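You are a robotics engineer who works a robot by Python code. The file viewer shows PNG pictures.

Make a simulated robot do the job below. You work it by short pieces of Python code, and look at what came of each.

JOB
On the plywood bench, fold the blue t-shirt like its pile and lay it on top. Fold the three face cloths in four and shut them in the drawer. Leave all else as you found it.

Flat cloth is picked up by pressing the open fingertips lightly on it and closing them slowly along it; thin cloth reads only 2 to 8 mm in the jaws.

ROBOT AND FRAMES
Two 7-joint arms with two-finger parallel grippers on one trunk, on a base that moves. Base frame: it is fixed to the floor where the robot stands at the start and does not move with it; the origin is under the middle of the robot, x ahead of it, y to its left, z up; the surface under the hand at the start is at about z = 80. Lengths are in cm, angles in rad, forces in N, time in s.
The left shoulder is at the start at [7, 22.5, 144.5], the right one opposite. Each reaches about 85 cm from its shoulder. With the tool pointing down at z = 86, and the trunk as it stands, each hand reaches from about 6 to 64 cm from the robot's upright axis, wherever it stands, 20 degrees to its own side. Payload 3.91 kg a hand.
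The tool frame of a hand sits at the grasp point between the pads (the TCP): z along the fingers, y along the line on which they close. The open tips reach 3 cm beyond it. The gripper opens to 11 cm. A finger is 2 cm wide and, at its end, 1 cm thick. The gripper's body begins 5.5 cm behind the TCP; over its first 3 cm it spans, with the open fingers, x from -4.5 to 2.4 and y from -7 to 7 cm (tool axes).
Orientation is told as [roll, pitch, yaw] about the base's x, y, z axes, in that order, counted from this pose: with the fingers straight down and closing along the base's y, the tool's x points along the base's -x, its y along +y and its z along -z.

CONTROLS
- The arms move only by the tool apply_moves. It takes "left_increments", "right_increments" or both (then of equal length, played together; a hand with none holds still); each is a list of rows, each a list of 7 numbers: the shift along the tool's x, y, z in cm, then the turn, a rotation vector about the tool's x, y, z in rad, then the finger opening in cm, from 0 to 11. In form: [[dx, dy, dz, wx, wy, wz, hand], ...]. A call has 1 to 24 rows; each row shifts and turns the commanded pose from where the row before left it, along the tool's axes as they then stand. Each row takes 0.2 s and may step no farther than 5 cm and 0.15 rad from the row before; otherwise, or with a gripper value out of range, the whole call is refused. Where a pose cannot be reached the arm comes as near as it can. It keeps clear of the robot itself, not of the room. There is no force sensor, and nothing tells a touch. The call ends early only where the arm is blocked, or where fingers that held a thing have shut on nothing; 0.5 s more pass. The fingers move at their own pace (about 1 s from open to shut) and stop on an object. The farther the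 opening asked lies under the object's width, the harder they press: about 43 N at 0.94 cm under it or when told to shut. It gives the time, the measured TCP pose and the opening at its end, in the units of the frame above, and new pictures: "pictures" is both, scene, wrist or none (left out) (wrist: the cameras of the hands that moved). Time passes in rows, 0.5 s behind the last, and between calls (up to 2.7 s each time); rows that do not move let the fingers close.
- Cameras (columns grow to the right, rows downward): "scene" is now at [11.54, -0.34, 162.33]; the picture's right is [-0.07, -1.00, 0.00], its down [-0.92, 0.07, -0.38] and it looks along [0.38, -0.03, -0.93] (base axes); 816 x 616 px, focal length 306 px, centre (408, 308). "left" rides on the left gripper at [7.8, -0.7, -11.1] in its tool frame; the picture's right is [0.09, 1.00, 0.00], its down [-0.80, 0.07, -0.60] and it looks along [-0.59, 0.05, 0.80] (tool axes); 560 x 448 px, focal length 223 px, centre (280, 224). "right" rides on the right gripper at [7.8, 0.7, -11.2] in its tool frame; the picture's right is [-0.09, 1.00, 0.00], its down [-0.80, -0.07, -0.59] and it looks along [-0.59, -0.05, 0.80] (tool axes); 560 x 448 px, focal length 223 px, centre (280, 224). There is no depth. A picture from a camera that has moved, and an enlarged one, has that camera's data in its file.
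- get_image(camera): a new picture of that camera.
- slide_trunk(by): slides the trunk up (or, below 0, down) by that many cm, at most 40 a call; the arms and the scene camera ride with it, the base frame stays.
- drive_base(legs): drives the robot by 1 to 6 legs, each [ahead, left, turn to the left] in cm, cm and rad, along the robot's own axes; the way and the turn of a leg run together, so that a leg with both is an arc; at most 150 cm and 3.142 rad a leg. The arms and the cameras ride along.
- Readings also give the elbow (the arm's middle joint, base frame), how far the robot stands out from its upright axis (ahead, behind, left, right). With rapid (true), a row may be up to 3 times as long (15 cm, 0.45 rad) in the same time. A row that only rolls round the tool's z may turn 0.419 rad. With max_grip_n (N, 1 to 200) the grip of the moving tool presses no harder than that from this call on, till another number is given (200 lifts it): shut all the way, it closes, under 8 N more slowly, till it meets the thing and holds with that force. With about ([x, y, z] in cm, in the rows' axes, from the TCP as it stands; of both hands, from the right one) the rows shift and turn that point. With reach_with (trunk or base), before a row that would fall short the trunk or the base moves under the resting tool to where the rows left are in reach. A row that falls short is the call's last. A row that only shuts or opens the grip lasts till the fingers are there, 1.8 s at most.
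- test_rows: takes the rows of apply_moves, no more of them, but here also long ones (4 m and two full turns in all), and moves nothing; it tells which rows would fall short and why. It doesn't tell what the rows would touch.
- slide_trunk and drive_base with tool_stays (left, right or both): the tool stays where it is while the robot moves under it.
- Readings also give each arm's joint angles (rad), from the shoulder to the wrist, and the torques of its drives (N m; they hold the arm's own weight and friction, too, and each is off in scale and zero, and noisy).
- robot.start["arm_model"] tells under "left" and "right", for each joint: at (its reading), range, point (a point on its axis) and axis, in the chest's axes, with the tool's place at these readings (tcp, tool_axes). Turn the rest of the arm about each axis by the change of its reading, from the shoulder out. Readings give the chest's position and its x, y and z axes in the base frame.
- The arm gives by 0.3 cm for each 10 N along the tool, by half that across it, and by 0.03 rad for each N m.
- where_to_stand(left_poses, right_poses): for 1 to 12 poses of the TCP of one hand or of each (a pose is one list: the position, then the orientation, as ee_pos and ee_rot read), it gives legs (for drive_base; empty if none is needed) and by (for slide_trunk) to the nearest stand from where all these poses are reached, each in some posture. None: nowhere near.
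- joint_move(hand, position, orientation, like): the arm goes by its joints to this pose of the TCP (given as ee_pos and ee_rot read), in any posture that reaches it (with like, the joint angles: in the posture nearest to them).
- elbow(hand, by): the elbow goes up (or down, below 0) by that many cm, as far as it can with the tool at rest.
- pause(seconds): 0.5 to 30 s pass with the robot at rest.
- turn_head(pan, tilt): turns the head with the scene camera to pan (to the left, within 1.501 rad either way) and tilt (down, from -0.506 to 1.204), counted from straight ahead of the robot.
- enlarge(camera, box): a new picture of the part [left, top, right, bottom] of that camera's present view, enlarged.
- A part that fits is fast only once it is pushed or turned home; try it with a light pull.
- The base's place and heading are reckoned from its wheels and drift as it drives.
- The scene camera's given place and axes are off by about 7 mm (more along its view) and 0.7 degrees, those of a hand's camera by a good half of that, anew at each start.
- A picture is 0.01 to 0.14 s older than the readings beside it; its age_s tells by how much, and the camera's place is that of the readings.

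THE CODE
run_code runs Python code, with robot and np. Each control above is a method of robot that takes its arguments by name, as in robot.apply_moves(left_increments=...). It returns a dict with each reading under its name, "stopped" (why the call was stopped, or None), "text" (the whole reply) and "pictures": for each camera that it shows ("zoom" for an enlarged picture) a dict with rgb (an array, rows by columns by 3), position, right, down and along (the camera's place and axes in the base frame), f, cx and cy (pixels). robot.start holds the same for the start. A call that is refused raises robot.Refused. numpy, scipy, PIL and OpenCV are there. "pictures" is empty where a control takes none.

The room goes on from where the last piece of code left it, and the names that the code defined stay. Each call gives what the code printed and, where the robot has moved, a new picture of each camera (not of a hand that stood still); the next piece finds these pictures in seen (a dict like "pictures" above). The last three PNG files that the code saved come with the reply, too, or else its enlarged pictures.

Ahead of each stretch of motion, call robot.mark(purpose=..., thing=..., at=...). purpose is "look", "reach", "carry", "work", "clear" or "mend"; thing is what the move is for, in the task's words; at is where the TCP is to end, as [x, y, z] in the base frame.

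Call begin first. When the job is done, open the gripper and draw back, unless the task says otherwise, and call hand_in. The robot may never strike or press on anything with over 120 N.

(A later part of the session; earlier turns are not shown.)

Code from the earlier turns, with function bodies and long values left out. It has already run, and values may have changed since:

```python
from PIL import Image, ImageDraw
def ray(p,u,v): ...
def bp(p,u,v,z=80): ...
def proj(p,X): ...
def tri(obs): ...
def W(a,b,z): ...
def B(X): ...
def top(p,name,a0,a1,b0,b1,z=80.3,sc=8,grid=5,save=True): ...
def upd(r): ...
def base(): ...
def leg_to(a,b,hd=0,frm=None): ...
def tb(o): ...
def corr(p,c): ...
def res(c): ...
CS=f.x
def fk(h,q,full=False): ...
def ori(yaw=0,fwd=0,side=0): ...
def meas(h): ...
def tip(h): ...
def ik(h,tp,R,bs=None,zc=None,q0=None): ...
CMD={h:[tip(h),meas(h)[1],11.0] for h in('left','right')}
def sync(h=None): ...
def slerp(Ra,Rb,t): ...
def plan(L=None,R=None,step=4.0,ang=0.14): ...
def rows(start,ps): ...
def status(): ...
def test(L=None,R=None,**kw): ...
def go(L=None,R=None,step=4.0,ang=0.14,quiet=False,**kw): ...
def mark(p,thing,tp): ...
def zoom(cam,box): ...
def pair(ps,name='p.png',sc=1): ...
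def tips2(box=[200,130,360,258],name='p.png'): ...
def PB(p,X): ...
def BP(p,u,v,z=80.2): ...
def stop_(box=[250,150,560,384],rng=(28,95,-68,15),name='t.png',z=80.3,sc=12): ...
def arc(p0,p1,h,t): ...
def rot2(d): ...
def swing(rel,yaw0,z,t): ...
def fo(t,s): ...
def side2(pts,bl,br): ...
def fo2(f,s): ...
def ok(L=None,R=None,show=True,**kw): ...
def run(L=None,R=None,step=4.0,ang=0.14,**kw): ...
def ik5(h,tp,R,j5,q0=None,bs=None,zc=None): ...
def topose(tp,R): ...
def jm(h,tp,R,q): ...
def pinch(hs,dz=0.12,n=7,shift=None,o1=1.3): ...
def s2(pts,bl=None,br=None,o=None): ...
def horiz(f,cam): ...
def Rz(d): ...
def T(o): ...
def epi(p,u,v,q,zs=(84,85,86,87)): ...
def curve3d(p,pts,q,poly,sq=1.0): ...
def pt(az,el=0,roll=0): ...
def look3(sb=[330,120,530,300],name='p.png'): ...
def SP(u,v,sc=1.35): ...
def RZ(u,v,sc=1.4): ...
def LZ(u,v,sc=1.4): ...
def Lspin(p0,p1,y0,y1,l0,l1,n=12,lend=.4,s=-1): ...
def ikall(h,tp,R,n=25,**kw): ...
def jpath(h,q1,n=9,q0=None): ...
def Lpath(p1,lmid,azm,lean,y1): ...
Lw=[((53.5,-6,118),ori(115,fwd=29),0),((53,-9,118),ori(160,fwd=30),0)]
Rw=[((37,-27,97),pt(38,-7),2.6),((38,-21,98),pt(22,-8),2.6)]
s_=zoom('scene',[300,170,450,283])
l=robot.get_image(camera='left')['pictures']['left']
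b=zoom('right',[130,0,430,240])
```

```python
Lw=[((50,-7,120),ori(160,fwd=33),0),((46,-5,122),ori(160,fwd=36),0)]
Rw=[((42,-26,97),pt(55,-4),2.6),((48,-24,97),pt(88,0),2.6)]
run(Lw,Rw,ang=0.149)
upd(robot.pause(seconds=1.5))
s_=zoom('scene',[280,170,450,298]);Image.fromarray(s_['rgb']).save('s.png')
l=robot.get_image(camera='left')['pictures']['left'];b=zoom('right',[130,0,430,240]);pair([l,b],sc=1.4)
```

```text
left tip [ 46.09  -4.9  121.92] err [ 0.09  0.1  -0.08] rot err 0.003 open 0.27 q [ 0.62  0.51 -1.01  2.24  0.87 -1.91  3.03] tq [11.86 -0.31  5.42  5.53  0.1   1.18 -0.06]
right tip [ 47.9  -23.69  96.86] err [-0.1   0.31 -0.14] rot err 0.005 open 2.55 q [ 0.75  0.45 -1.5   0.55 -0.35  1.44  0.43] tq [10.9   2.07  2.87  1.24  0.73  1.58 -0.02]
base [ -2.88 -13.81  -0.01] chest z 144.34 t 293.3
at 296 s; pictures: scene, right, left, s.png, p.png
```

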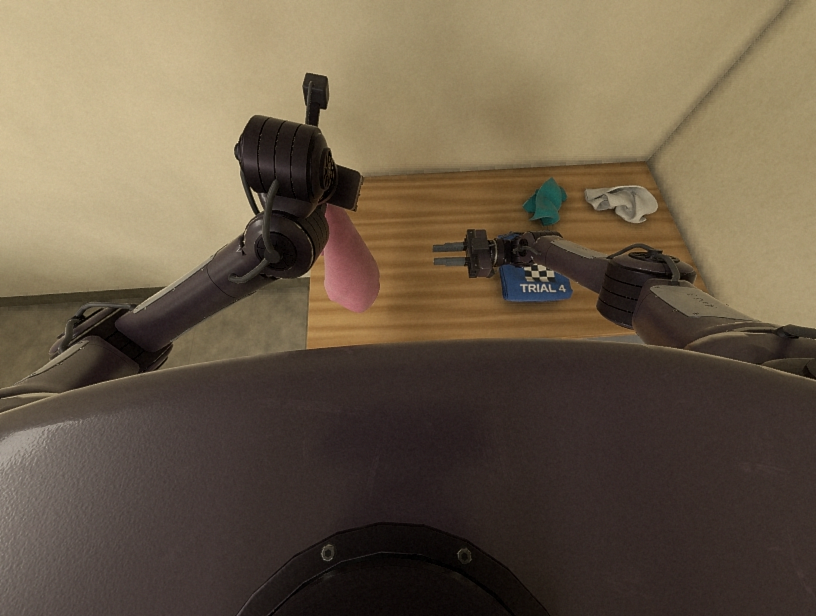

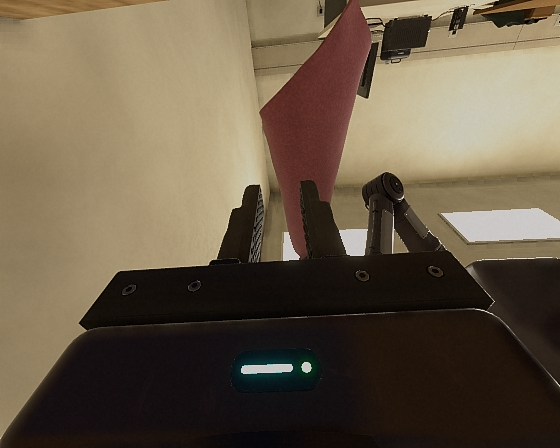

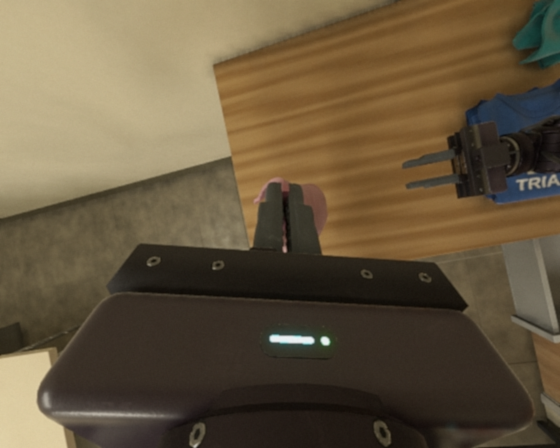

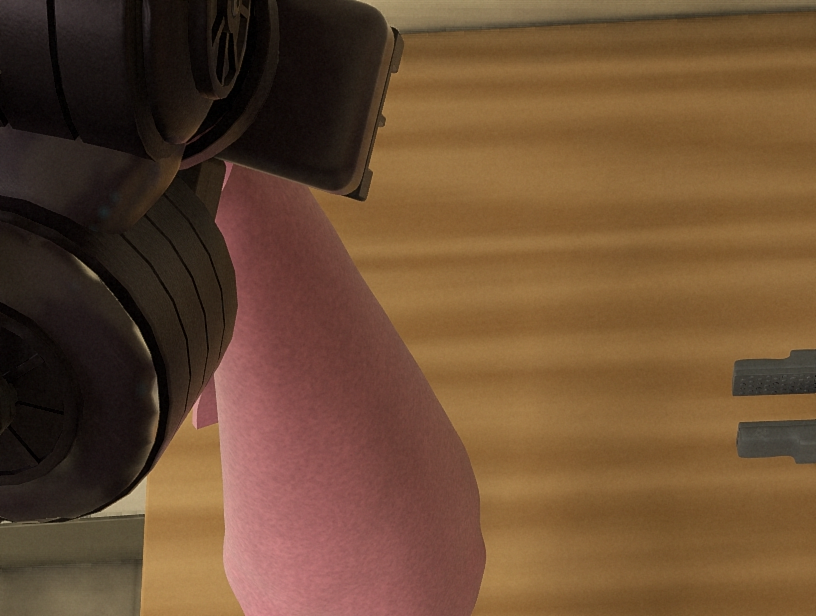

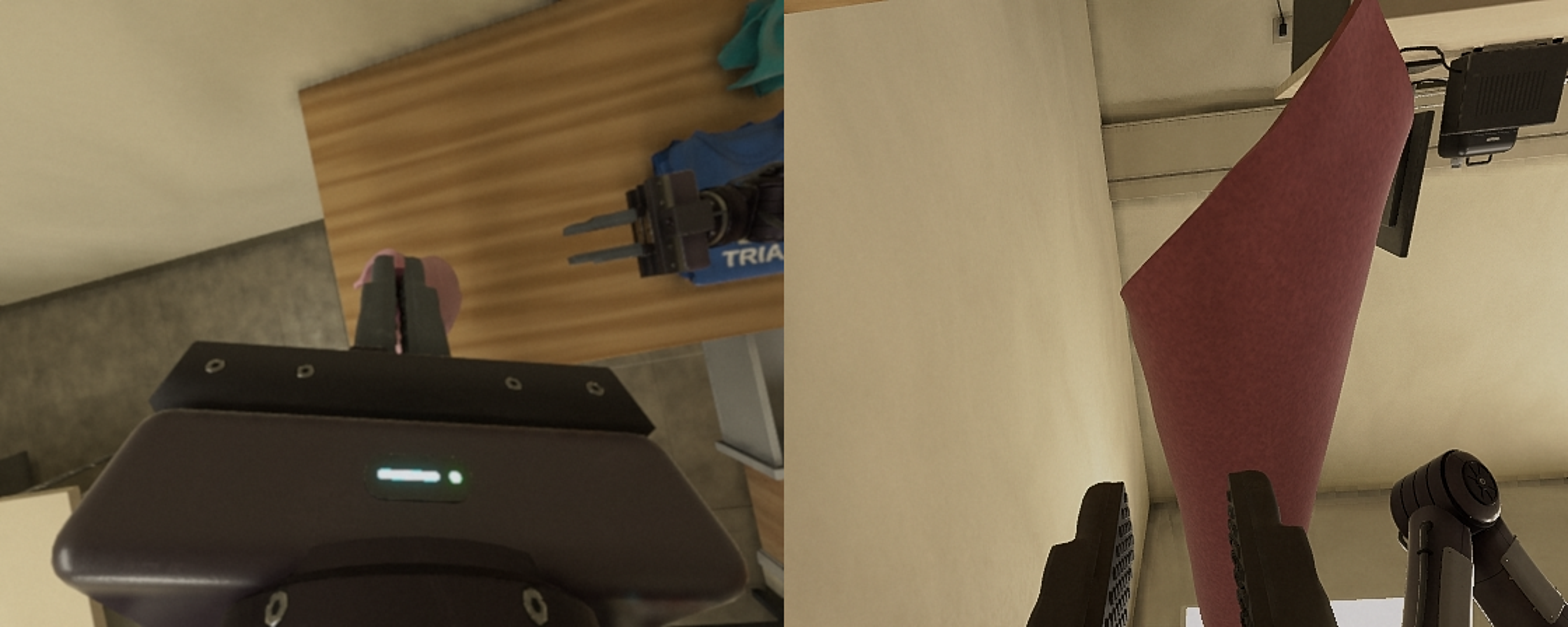

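```python
mark('mend','pink face cloth',(53,-6,118))
Lw=[((50,-5,120),ori(115,fwd=30),0),((53,-5,118),ori(60,fwd=27),0),((53,-5,118),ori(0,fwd=27),0),((53,-5,118),ori(-65,fwd=27),0)]
Rw=[((44,-25,97.5),pt(78,-3),2.6),((42,-25,98),pt(68,-6),2.6),None,None]
run(Lw,Rw,ang=0.149)
upd(robot.pause(seconds=1.5))
s_=zoom('scene',[280,160,450,288]);Image.fromarray(s_['rgb']).save('s.png')
l=robot.get_image(camera='left')['pictures']['left'];b=zoom('right',[130,0,430,240]);pair([l,b],sc=1.4)
```

```text
29 rows: left hand would fall short: row 18, 19, 20, 21, 22, 23, 24 (row 18: the arm would meet the robot's body; short by 0.0 cm and 0.14 rad; another posture of the arm reaches the last pose; with reach_with the robot looks for a place from which the rows are in reach)
Traceback (most recent call last):
  File "code107", line 4, in <module>
    run(Lw,Rw,ang=0.149)
    ~~~^^^^^^^^^^^^^^^^^
  File "code41", line 9, in run
    if not ok(L,R,step=step,ang=ang): raise RuntimeError('not in reach, nothing moved')
                                      ^^^^^^^^^^^^^^^^^^^^^^^^^^^^^^^^^^^^^^^^^^^^^^^^^
RuntimeError: not in reach, nothing moved
at 296 s; pictures: scene
```

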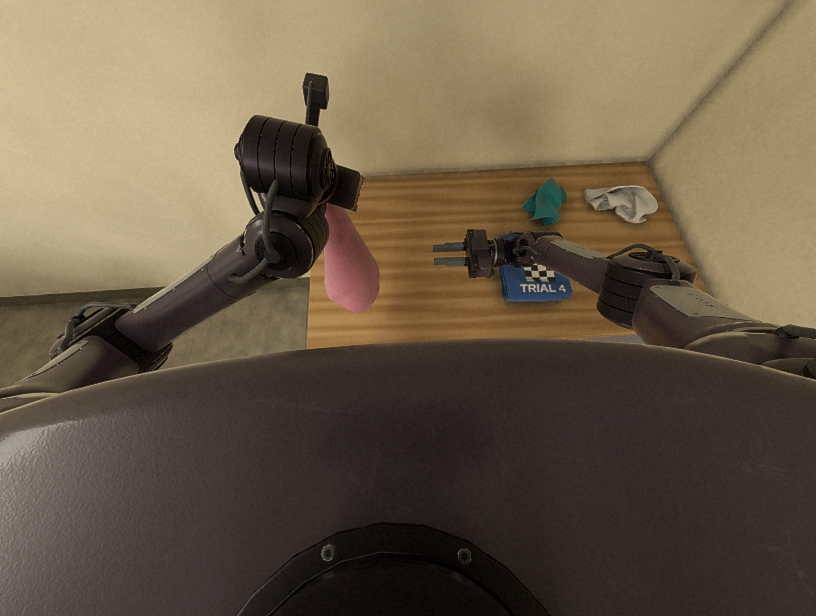

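```python
found=False
for bb,aa,lean in ((-3,54,29),(0,54,28),(2,54,28),(3,53,30)):
    Lw=[((50,(bb-5)/2,120),ori(115,fwd=30),0),((aa,bb,118),ori(60,fwd=lean),0),((aa,bb,118),ori(0,fwd=lean+2),0),((aa,bb,118),ori(-65,fwd=lean),0)]
    if ok(Lw,Rw,ang=0.149,show=False): found=True;break
print(found,bb)
if found:
    go(Lw,Rw,ang=0.149)
    upd(robot.pause(seconds=1.5))
    s_=zoom('scene',[260,160,430,288]);Image.fromarray(s_['rgb']).save('s.png')
    l=robot.get_image(camera='left')['pictures']['left'];b=zoom('right',[130,0,430,240]);pair([l,b],sc=1.4)
```

```text
False 3
at 299 s; pictures: scene
```

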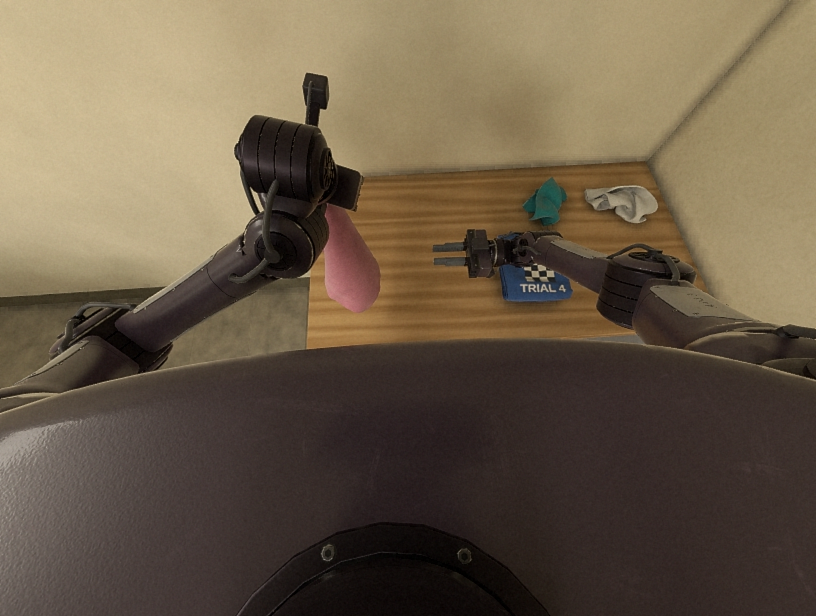

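```python
for lm in (34,38,42):
    Lw=[((50,-4,120),ori(115,fwd=30),0),((54,-4,118),ori(60,fwd=28),0),((54,-4,117.5),ori(15,fwd=lm),0),((54,-4,117.5),ori(-25,fwd=lm),0),((53,-4,118),ori(-68,fwd=28),0)]
    if ok(Lw,Rw,ang=0.149): found=True;break
print(found,lm)
if found:
    go(Lw,Rw,ang=0.149)
    upd(robot.pause(seconds=1.5))
    s_=zoom('scene',[260,160,430,288]);Image.fromarray(s_['rgb']).save('s.png')
    l=robot.get_image(camera='left')['pictures']['left'];b=zoom('right',[130,0,430,240]);pair([l,b],sc=1.4)
```

```text
30 rows: left hand would fall short: row 19, 20, 21, 22, 23, 24 (row 19: the arm would meet the robot's body; short by 0.0 cm and 0.052 rad; another posture of the arm reaches the last pose; with reach_with the robot looks for a place from which the rows are in reach)
True 38
left tip [ 53.06  -4.01 118.  ] err [ 0.06 -0.01 -0.  ] rot err 0.003 open 0.27 q [ 0.34  0.05 -0.37  1.95 -0.05 -1.79 -0.76] tq [13.2  -1.79  0.95  8.36 -0.01  0.82 -0.19]
right tip [ 41.91 -24.83  97.9 ] err [-0.09  0.17 -0.1 ] rot err 0.004 open 2.55 q [ 0.23  0.87 -1.01  1.38 -0.15  0.81  0.5 ] tq [ 6.18  5.4   4.34  5.07  0.97  1.3  -0.09]
base [ -2.88 -13.81  -0.01] chest z 144.29 t 306.7
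at 309 s; pictures: scene, right, left, s.png, p.png
```

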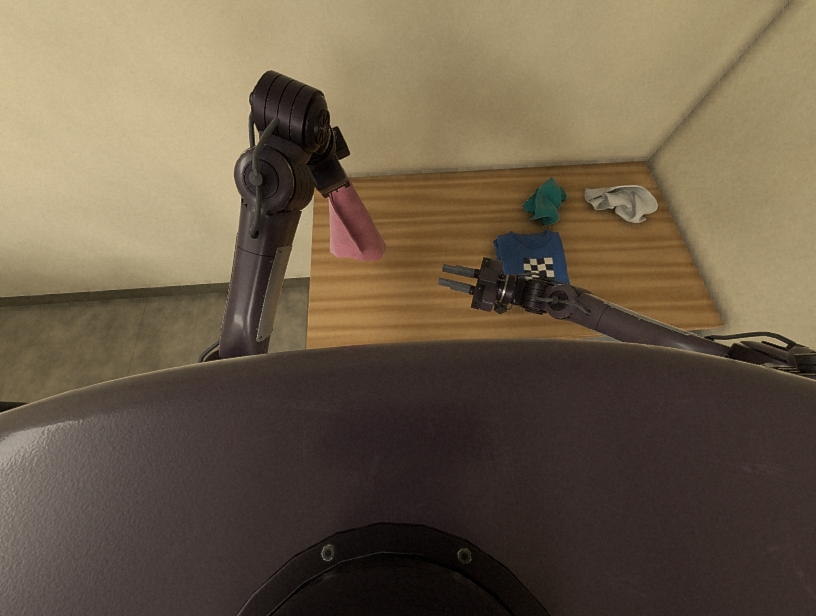

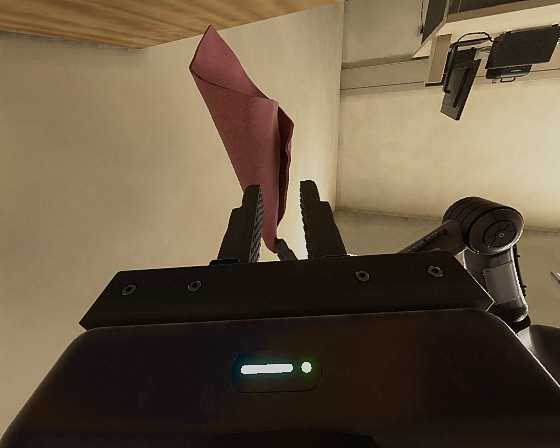

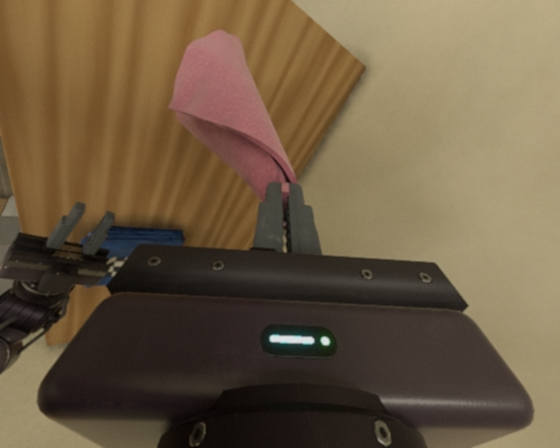

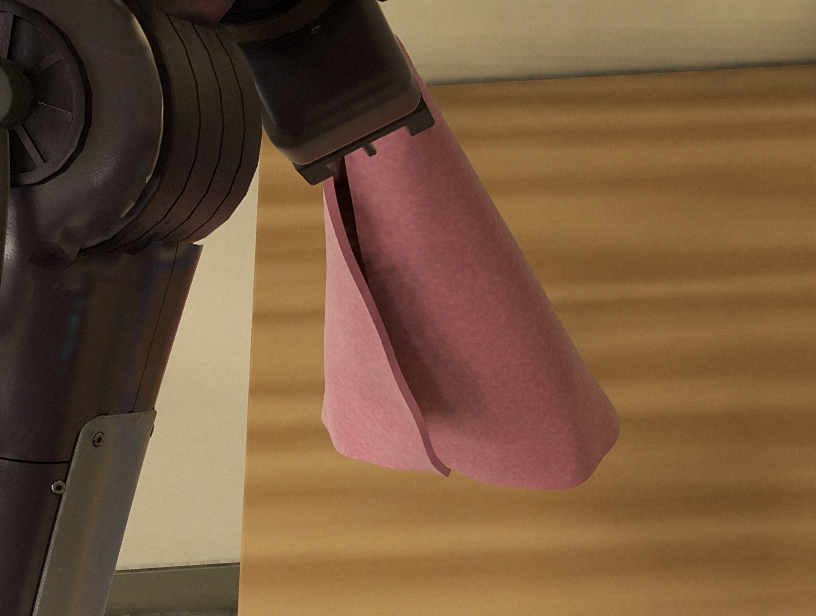

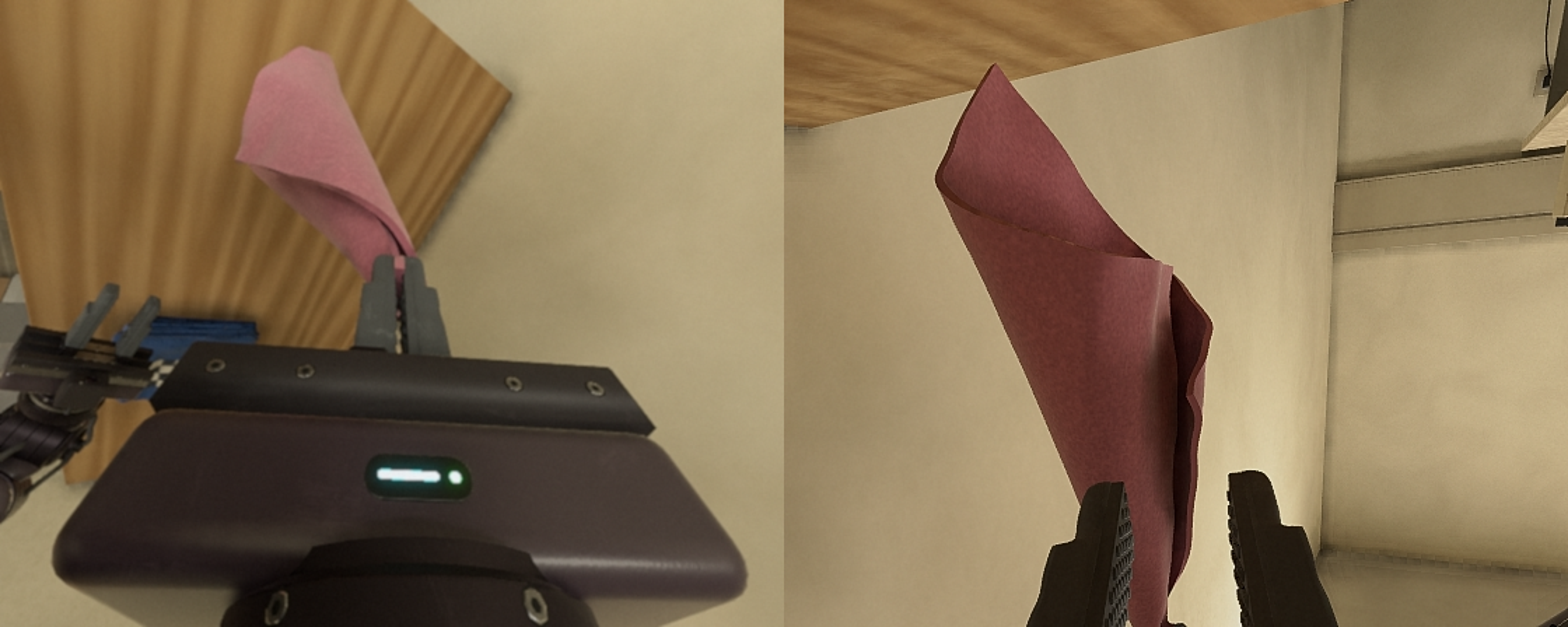

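```python
status()
```

```text
left tip [ 53.06  -3.99 118.01] err [0.06 0.01 0.01] rot err 0.005 open 0.27 q [ 0.34  0.05 -0.38  1.95 -0.05 -1.79 -0.76] tq [12.72 -1.85  0.97  8.04  0.02  0.82 -0.18]
right tip [ 41.91 -24.8   97.91] err [-0.09  0.2  -0.09] rot err 0.003 open 2.55 q [ 0.23  0.87 -1.01  1.38 -0.15  0.81  0.5 ] tq [ 6.36  5.11  4.46  4.81  0.96  1.36 -0.08]
base [ -2.88 -13.81  -0.01] chest z 144.29 t 308.3
at 309 s; pictures: none, as the robot has not moved
```

```python
sc_=corr(robot.get_image(camera='scene')['pictures']['scene'],CS)
l=robot.get_image(camera='left')['pictures']['left'];r=robot.get_image(camera='right')['pictures']['right']
Image.fromarray(sc_['rgb']).save('sc.png')
pair([l,r],'p.png',1.4)
print(PB(sc_,(48,-5,98)),PB(r,(48,-5,98)),PB(l,(48,-5,98)))
s_=zoom('scene',[260,190,420,310]);Image.fromarray(s_['rgb']).save('s.png')
```

```text
[356.99 256.65] [292.31 141.44] [166.01  85.45]
at 313 s; pictures: sc.png, p.png, s.png
```

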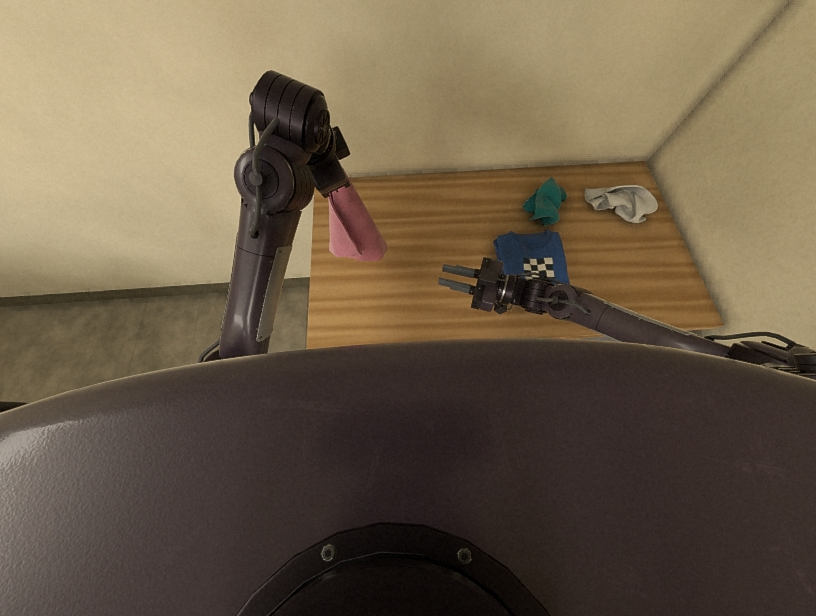

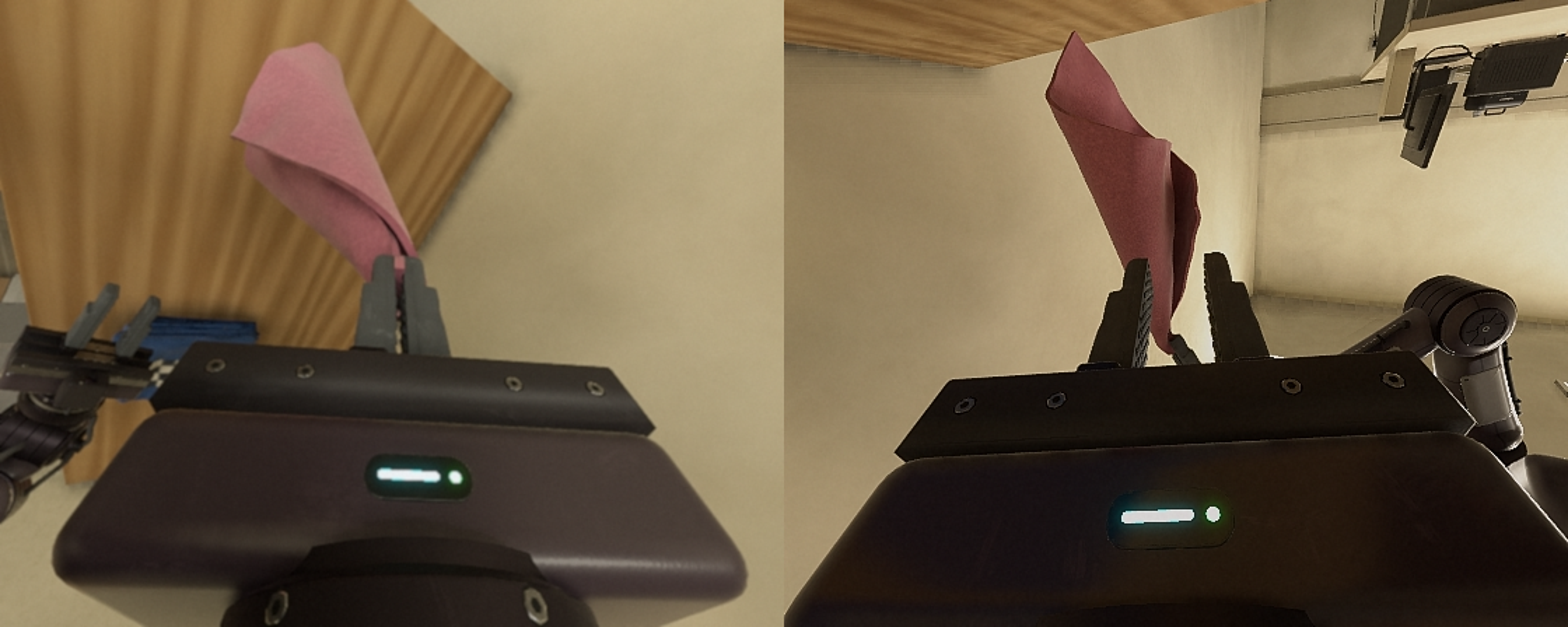

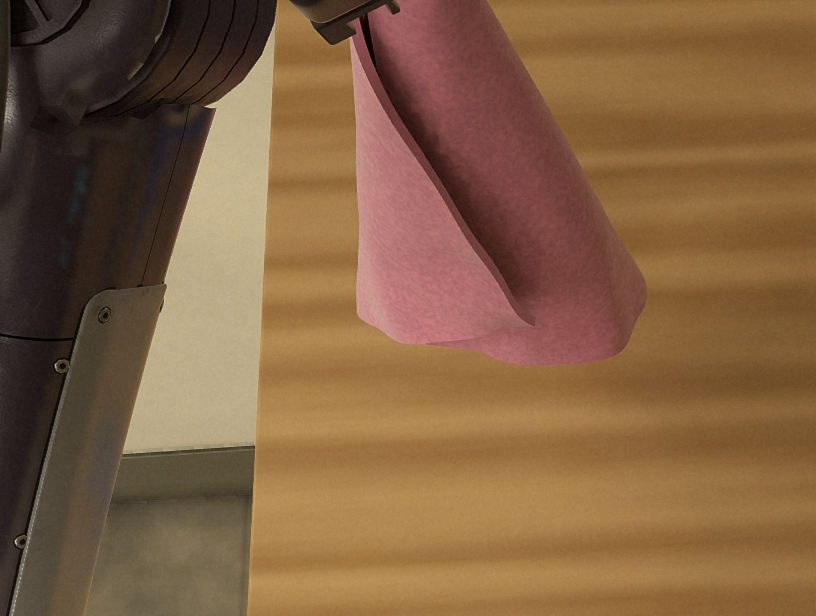

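```python
a=zoom('left',[130,20,330,180]);b=zoom('right',[170,10,370,170+0])
pair([a,b],'p.png',1.4)
tb([(s_,534,323),(l,*LZ(232,136))])
tb([(s_,534,323),(r,*RZ(1170,142))])
tb([(s_,534,323),(l,*LZ(232,136)),(r,*RZ(1170,142))])
```

```text
[48.48 -6.58 98.08] [0.46 0.46]
[50.85 -5.95 93.02] [1.12 1.12]
[49.86 -6.91 93.43] [1.72 1.17 1.08]
at 313 s; pictures: p.png
```

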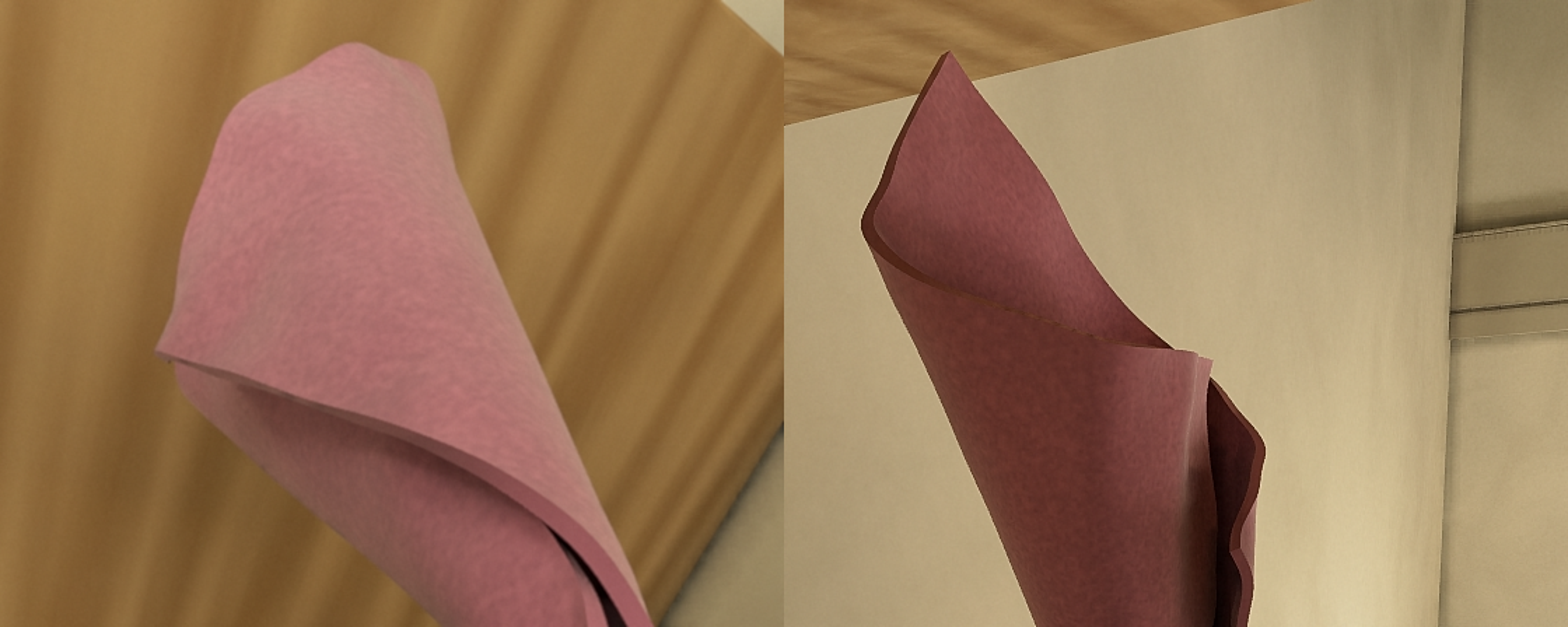

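```python
tb([(s_,534,323),(a,*LZ(157,351)),(b,*RZ(1236,546))])
tb([(s_,534,323),(b,*RZ(1236,546))])
tb([(a,*LZ(157,351)),(b,*RZ(1236,546))])
b2=zoom('right',[230,80,350,260]);Image.fromarray(b2['rgb']).save('s.png')
print(b2['rgb'].shape)
curve3d(s_,[(515,297),(485,252),(440,185),(400,120),(372,65)],a,[(157,351),(250,377),(350,402),(450,445),(550,505),(620,580),(650,625)],1.4)
```

```text
[48.53 -7.04 98.74] [0.11 0.22 0.12]
[48.45 -6.96 98.72] [0. 0.]
[48.57 -7.09 98.75] [0.17 0.17]
(448, 560, 3)
(515, 297) [ 48.4   -6.4  101.06] 0.01 [161. 352.]
(485, 252) [ 49.1   -5.45 103.67] 0.01 [211. 366.]
(440, 185) [ 50.14  -4.12 107.21] 0.00 [296. 388.]
(400, 120) [ 51.13  -3.07 110.29] 0.01 [388. 418.]
(372, 65) [ 51.88  -2.47 112.72] 0.01 [467. 455.]
at 313 s; pictures: s.png
```

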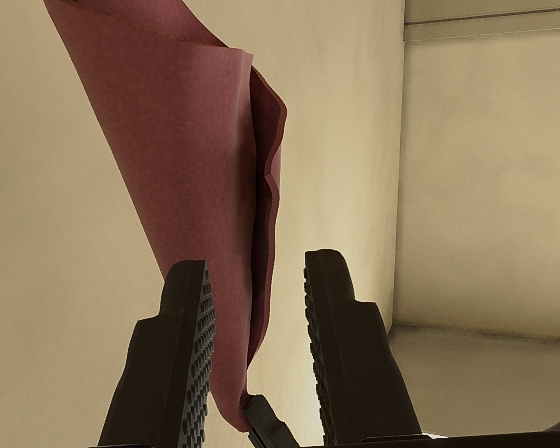

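```python
curve3d(s_,[(505,331),(470,340),(435,343),(400,343)],b,[(1236,546),(1245,520),(1255,480),(1262,445),(1240,412),(1213,378)],1.0) if False else None
poly=[RZ(*p) for p in [(1236,546),(1245,520),(1255,480),(1262,445),(1240,412),(1213,378)]]
curve3d(s_,[(505,331),(470,340),(435,343),(400,343)],b,poly)
# inner roll's lower edge
poly=[RZ(*p) for p in [(1212,360),(1170,349),(1100,335),(1000,305),(920,278),(875,245),(863,220)]]
curve3d(s_,[(450,348),(490,358),(540,365),(600,360),(625,345),(647,295)],b,poly)
print(B(r['position']), CMD['right'][1])
```

```text
(505, 331) [48.56 -5.5  98.01] 0.00 [330. 370.]
(470, 340) [48.8  -3.68 97.04] 0.01 [336. 345.]
(435, 343) [50.69 -1.4  93.95] 0.00 [315. 281.]
(400, 343) [49.6  -0.12 96.04] 0.09 [341. 318.]
(450, 348) [51.16 -1.92 92.64] 0.00 [302. 256.]
(490, 358) [50.5  -3.94 92.51] 0.01 [298. 255.]
(540, 365) [50.02 -6.46 92.28] 0.01 [287. 252.]
(600, 360) [50.4  -9.51 91.77] 0.01 [251. 244.]
(625, 345) [ 51.48 -10.81  91.3 ] 0.01 [214. 236.]
(647, 295) [ 55.54 -12.07  89.72] 0.01 [111. 203.]
[ 35.74 -38.33  91.52] [[-0.04 -0.93  0.37]
 [-0.1   0.37  0.92]
 [-0.99  0.   -0.1 ]]
at 313 s; pictures: none, as the robot has not moved
```

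```python
RC=pt(82,-14);Cc=np.array([48.5,-7.0,98.7])
g=Cc+2.0*RC[:,2]-1.2*RC[:,0];g[0]=48.6;print(g)
pre=g-4.0*RC[:,2]
print(ok(R=[(pre-4*RC[:,2],RC,2.2),(pre,RC,2.2),(g,RC,2.2)]))
mark('reach','pink face cloth',g)
run(R=[(pre-4*RC[:,2],RC,2.2),(pre,RC,2.2,2)])
a,b=tips2();s_=zoom('scene',[310,210,430,300]);Image.fromarray(s_['rgb']).save('s.png')
```

```text
[48.6  -4.79 99.38]
True
left tip [ 53.05  -3.94 118.01] err [0.05 0.06 0.01] rot err 0.005 open 0.27 q [ 0.34  0.05 -0.38  1.96 -0.05 -1.79 -0.75] tq [13.27 -1.73  1.09  8.13  0.03  0.88 -0.15]
right tip [ 47.94  -8.4  100.24] err [-0.11  0.23 -0.1 ] rot err 0.004 open 2.24 q [ 0.65  0.52 -1.21  1.21 -0.47  0.57  0.48] tq [ 9.93  1.1   5.22  5.29  1.    1.38 -0.07]
base [ -2.88 -13.81  -0.01] chest z 144.29 t 315.1
at 316 s; pictures: scene, right, p.png, s.png
```

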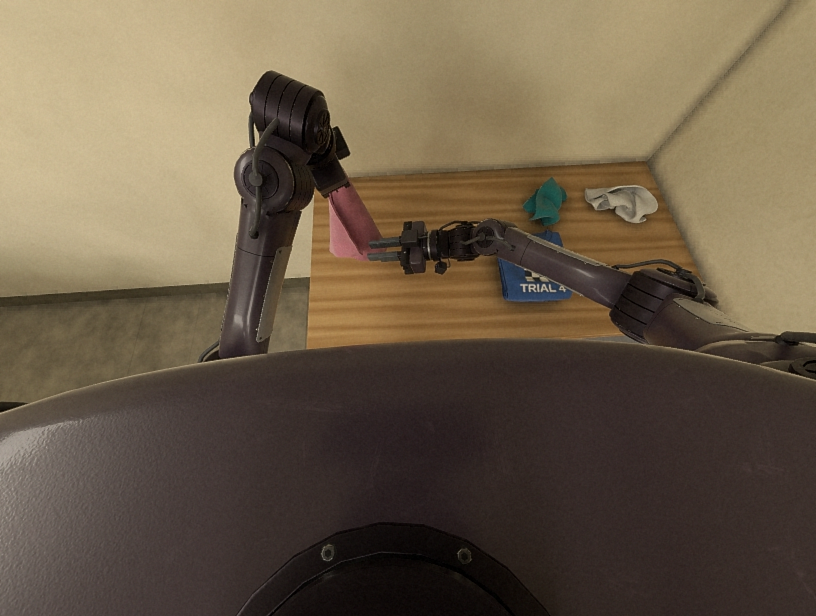

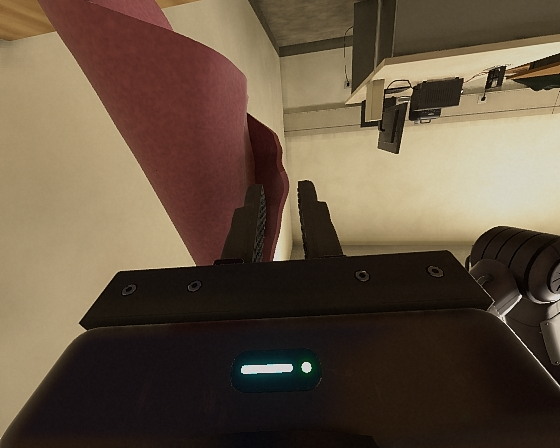

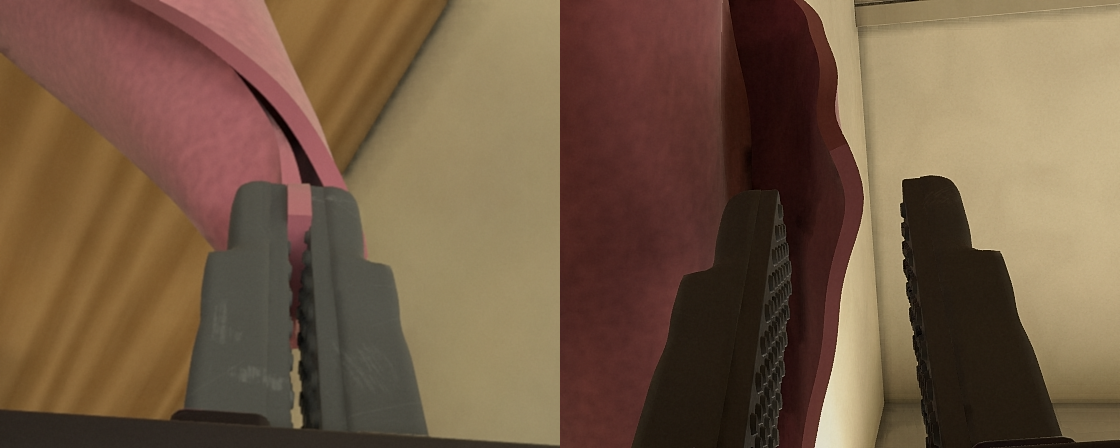

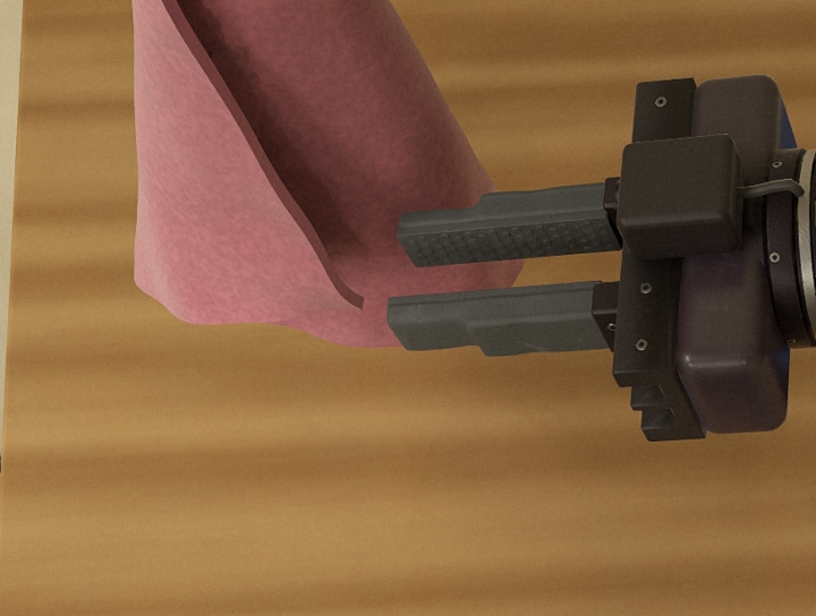

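```python
g[0]=48.55
go(R=[(g,RC,2.2,3),(None,None,0,1)])
a,b=tips2();s_=zoom('scene',[310,210,430,300]);Image.fromarray(s_['rgb']).save('s.png')
```

```text
left tip [ 53.06  -3.91 118.  ] err [ 0.06  0.09 -0.  ] rot err 0.005 open 0.27 q [ 0.34  0.05 -0.38  1.96 -0.05 -1.79 -0.75] tq [13.   -1.71  1.05  7.91 -0.02  0.84 -0.18]
right tip [48.39 -4.64 99.25] err [-0.16  0.15 -0.13] rot err 0.004 open 0.27 q [ 0.66  0.41 -1.23  1.11 -0.45  0.55  0.47] tq [10.74  0.    4.82  5.24  0.95  1.4  -0.05]
base [ -2.88 -13.81  -0.01] chest z 144.29 t 318.3
at 319 s; pictures: scene, right, p.png, s.png
```

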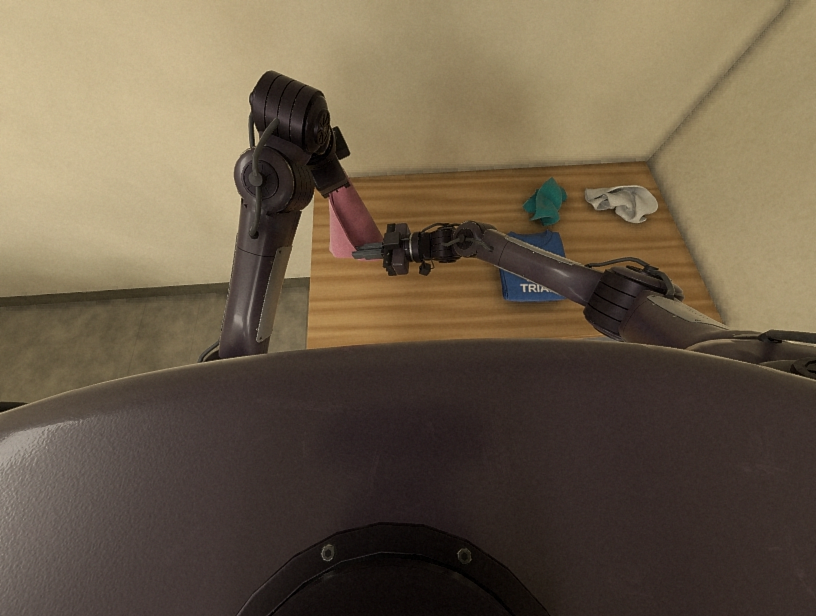

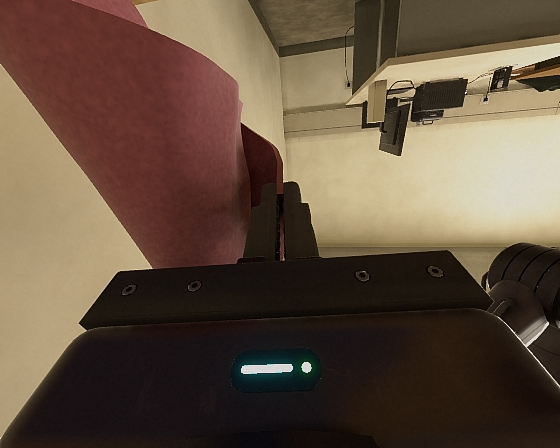

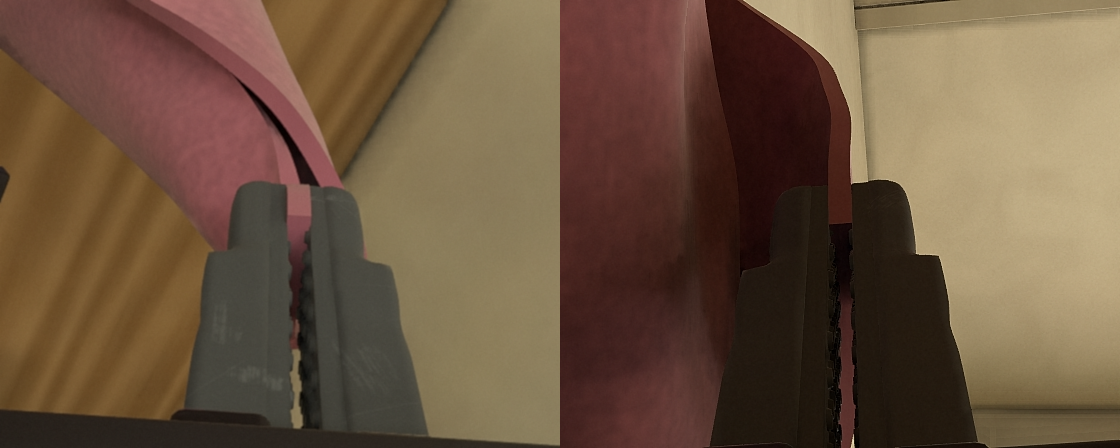

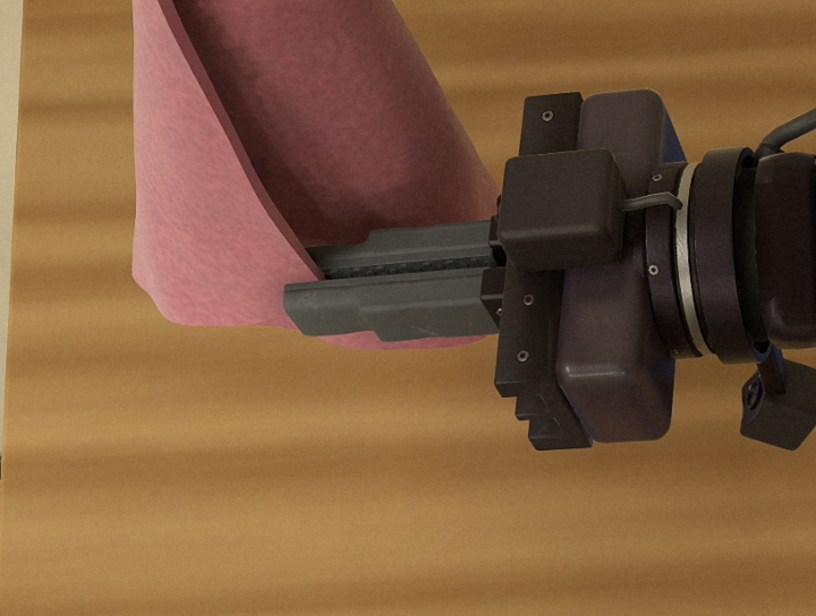

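```python
L0=CMD['left'][0].copy();R0=CMD['right'][0].copy();RL0=CMD['left'][1].copy();RR0=CMD['right'][1].copy()
RL1=ori(45,side=-55);RR1=ori(90,fwd=45)
def spread(L1,d1,n=8):
    wl=[];wr=[]
    v0=R0-L0;d0=np.linalg.norm(v0);u0=v0/d0;u1=np.array([0,-1.,0]);om=np.arccos(u0@u1)
    for t in np.linspace(0,1,n+1)[1:]:
        u=(np.sin((1-t)*om)*u0+np.sin(t*om)*u1)/np.sin(om)
        pl=L0+(np.array(L1)-L0)*np.array([t,t,t**1.5]);pr=pl+u*(d0+(d1-d0)*t**2)
        wl.append((pl,slerp(RL0,RL1,t),0));wr.append((pr,slerp(RR0,RR1,t),0))
    return wl,wr
wl,wr=spread((46,-4,109),21)
for x,y in zip(wl,wr): print(x[0],y[0],x[1][:,2],y[1][:,2])
print(ok(wl,wr))
```

```text
[ 52.12  -4.   117.6 ] [47.78 -8.42 99.44] [ 0.33 -0.04 -0.94] [ 0.2   0.9  -0.38]
[ 51.25  -4.   116.88] [ 47.17 -11.92  99.79] [ 0.19 -0.12 -0.97] [ 0.28  0.82 -0.5 ]
[ 50.38  -4.   115.93] [ 46.69 -15.2  100.51] [ 0.08 -0.22 -0.97] [ 0.36  0.71 -0.6 ]
[ 49.5   -4.   114.82] [ 46.34 -18.16 101.61] [-0.01 -0.35 -0.94] [ 0.44  0.59 -0.68]
[ 48.62  -4.   113.55] [ 46.12 -20.7  103.06] [-0.07 -0.48 -0.87] [ 0.51  0.45 -0.73]
[ 47.75  -4.   112.15] [ 46.   -22.74 104.83] [-0.09 -0.61 -0.79] [ 0.59  0.3  -0.75]
[ 46.88  -4.   110.63] [ 45.97 -24.19 106.83] [-0.06 -0.73 -0.68] [ 0.65  0.15 -0.74]
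[ 46.  -4. 109.] [ 46. -25. 109.] [ 0.   -0.82 -0.57] [ 0.71 -0.   -0.71]
24 rows: left hand would fall short: row 6, 7, 8, 9, 10, 11, 12, 13, 14, 15, 16, 17, 18, 19, 20, 21, 22, 23, 24 (row 6: the arm would meet the robot's body; short by 0.3 cm and 0.105 rad; another posture of the arm reaches the last pose; with reach_with the robot looks for a place from which the rows are in reach)
False
at 319 s; pictures: scene
```

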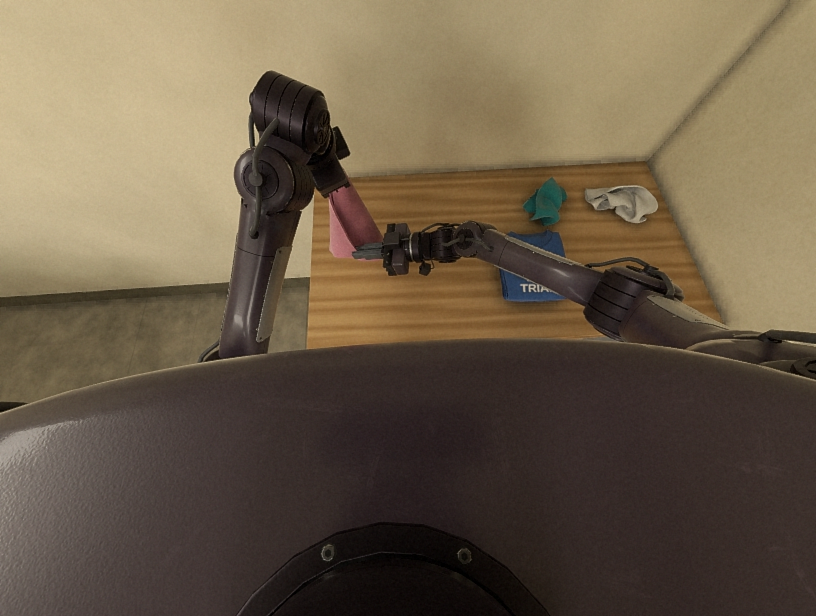

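```python
def spread(L1,d1,keys,n=8):
    wl=[];wr=[]
    v0=R0-L0;d0=np.linalg.norm(v0);u0=v0/d0;u1=np.array([0,-1.,0]);om=np.arccos(u0@u1)
    for t in np.linspace(0,1,n+1)[1:]:
        u=(np.sin((1-t)*om)*u0+np.sin(t*om)*u1)/np.sin(om)
        pl=L0+(np.array(L1)-L0)*np.array([t,t,t**1.5]);pr=pl+u*(d0+(d1-d0)*t**2)
        k=np.array(keys,float);tt=np.linspace(0,1,len(k))
        wl.append((pl,ori(*[np.interp(t,tt,k[:,i]) for i in range(3)]),0));wr.append((pr,slerp(RR0,RR1,t),0))
    return wl,wr
for keys in [[(-68,28,0),(-40,42,-8),(-10,42,-20),(15,32,-35),(35,15,-52)],[(-68,28,0),(-40,42,-8),(-10,42,-20),(15,30,-38),(40,0,-55)]]:
    wl,wr=spread((46,-4,109),21,keys)
    print(ok(wl,wr))
q=None
for x in wl:
    q,e=ik('left',x[0],x[1],q0=q);print(q,round(e,2))
```

```text
24 rows: left hand would fall short: row 10 (row 10: the arm would meet the robot's body; short by 0.3 cm and 0.07 rad; another posture of the arm reaches the last pose; with reach_with the robot looks for a place from which the rows are in reach)
False
26 rows: left hand would fall short: row 9 (row 9: the arm would meet the robot's body; short by 0.3 cm and 0.07 rad; another posture of the arm reaches the last pose; with reach_with the robot looks for a place from which the rows are in reach)
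False
[ 0.22  0.1  -0.38  2.05  0.06 -1.63 -0.59] 0.0
[ 0.07  0.12 -0.38  2.14  0.18 -1.43 -0.45] 0.0
[-0.07 -0.14 -0.22  2.16  0.17 -1.36 -0.46] 0.0
[-0.11 -0.35  0.08  2.16 -0.56 -1.31  0.18] 0.02
[ 0.12  0.15  0.07  2.03 -1.42 -0.93  1.62] 0.01
[ 0.13  0.29  0.05  1.94 -1.42 -0.65  1.93] 0.0
[ 0.31  0.55 -0.17  1.73 -1.42 -0.25  2.34] 0.0
[ 0.52  0.66 -0.46  1.45 -1.42  0.13  2.56] 0.0
at 319 s; pictures: scene
```

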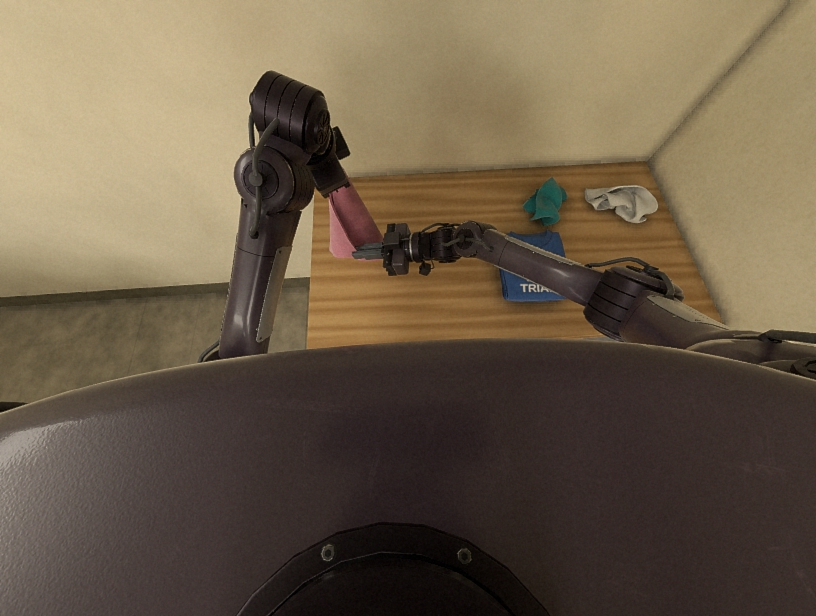

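```python
for keys in [[(-68,28,0),(-42,46,-8),(-10,48,-20),(15,34,-36),(38,8,-54)],[(-68,28,0),(-42,50,-12),(-10,52,-25),(15,34,-38),(38,8,-54)]]:
    wl,wr=spread((46,-4,109),21,keys)
    g_=ok(wl,wr);print(g_)
    if g_: break
wl2=[((38,-4,103),ori(40,0,-55),0),((52,-4,91),ori(50,0,-55),0),((46,-4,89),ori(20,0,-50),0),((38,-4,82),ori(0,0,-50),0)]
wr2=[((38,-25,103),ori(90,20),0),((52,-25,91),ori(90,0),0),((46,-25,89),ori(90,30),0),((38,-25,82),ori(90,50),0)]
print(ok(wl+wl2,wr+wr2))
```

```text
24 rows: left hand would fall short: row 12 (row 12: the arm would meet the robot's body; short by 0.4 cm and 0.087 rad; another posture of the arm reaches the last pose; with reach_with the robot looks for a place from which the rows are in reach)
False
24 rows: left hand would fall short: row 12 (row 12: the arm would meet the robot's body; short by 0.5 cm and 0.105 rad; another posture of the arm reaches the last pose; with reach_with the robot looks for a place from which the rows are in reach)
False
40 rows: left hand would fall short: row 8 (row 8: the arm would meet the robot's body; short by 0.9 cm and 0.209 rad; another posture of the arm reaches the last pose; with reach_with the robot looks for a place from which the rows are in reach)
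False
at 319 s; pictures: scene
```

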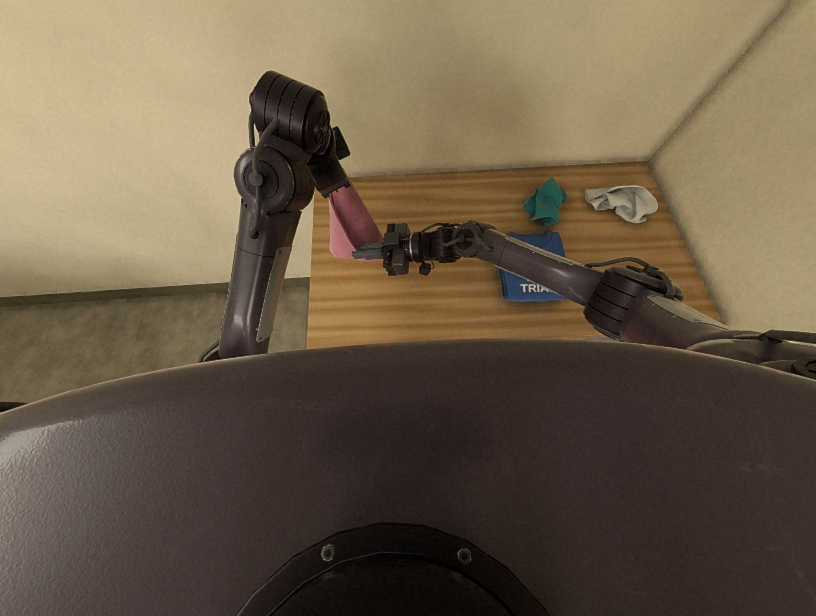

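```python
import itertools
res=[]
for L1,keys in itertools.product([(50,-4,109),(50,0,109),(46,0,109)],
   [[(-68,28,0),(-42,44,0),(-10,44,-5),(15,34,-25),(38,8,-54)],
    [(-68,28,0),(-42,44,-5),(-10,44,-15),(15,30,-35),(38,8,-54)],
    [(-68,28,0),(-40,42,0),(0,40,0),(25,25,-25),(38,8,-54)]]):
    wl,wr=spread(L1,21,keys);g_=ok(wl,wr,show=False);print(L1,keys[2],g_)
    if g_: res.append((L1,keys))
```

```text
(50, -4, 109) (-10, 44, -5) True
(50, -4, 109) (-10, 44, -15) False
(50, -4, 109) (0, 40, 0) False
(50, 0, 109) (-10, 44, -5) False
(50, 0, 109) (-10, 44, -15) True
(50, 0, 109) (0, 40, 0) False
(46, 0, 109) (-10, 44, -5) False
(46, 0, 109) (-10, 44, -15) False
(46, 0, 109) (0, 40, 0) False
at 319 s; pictures: scene
```

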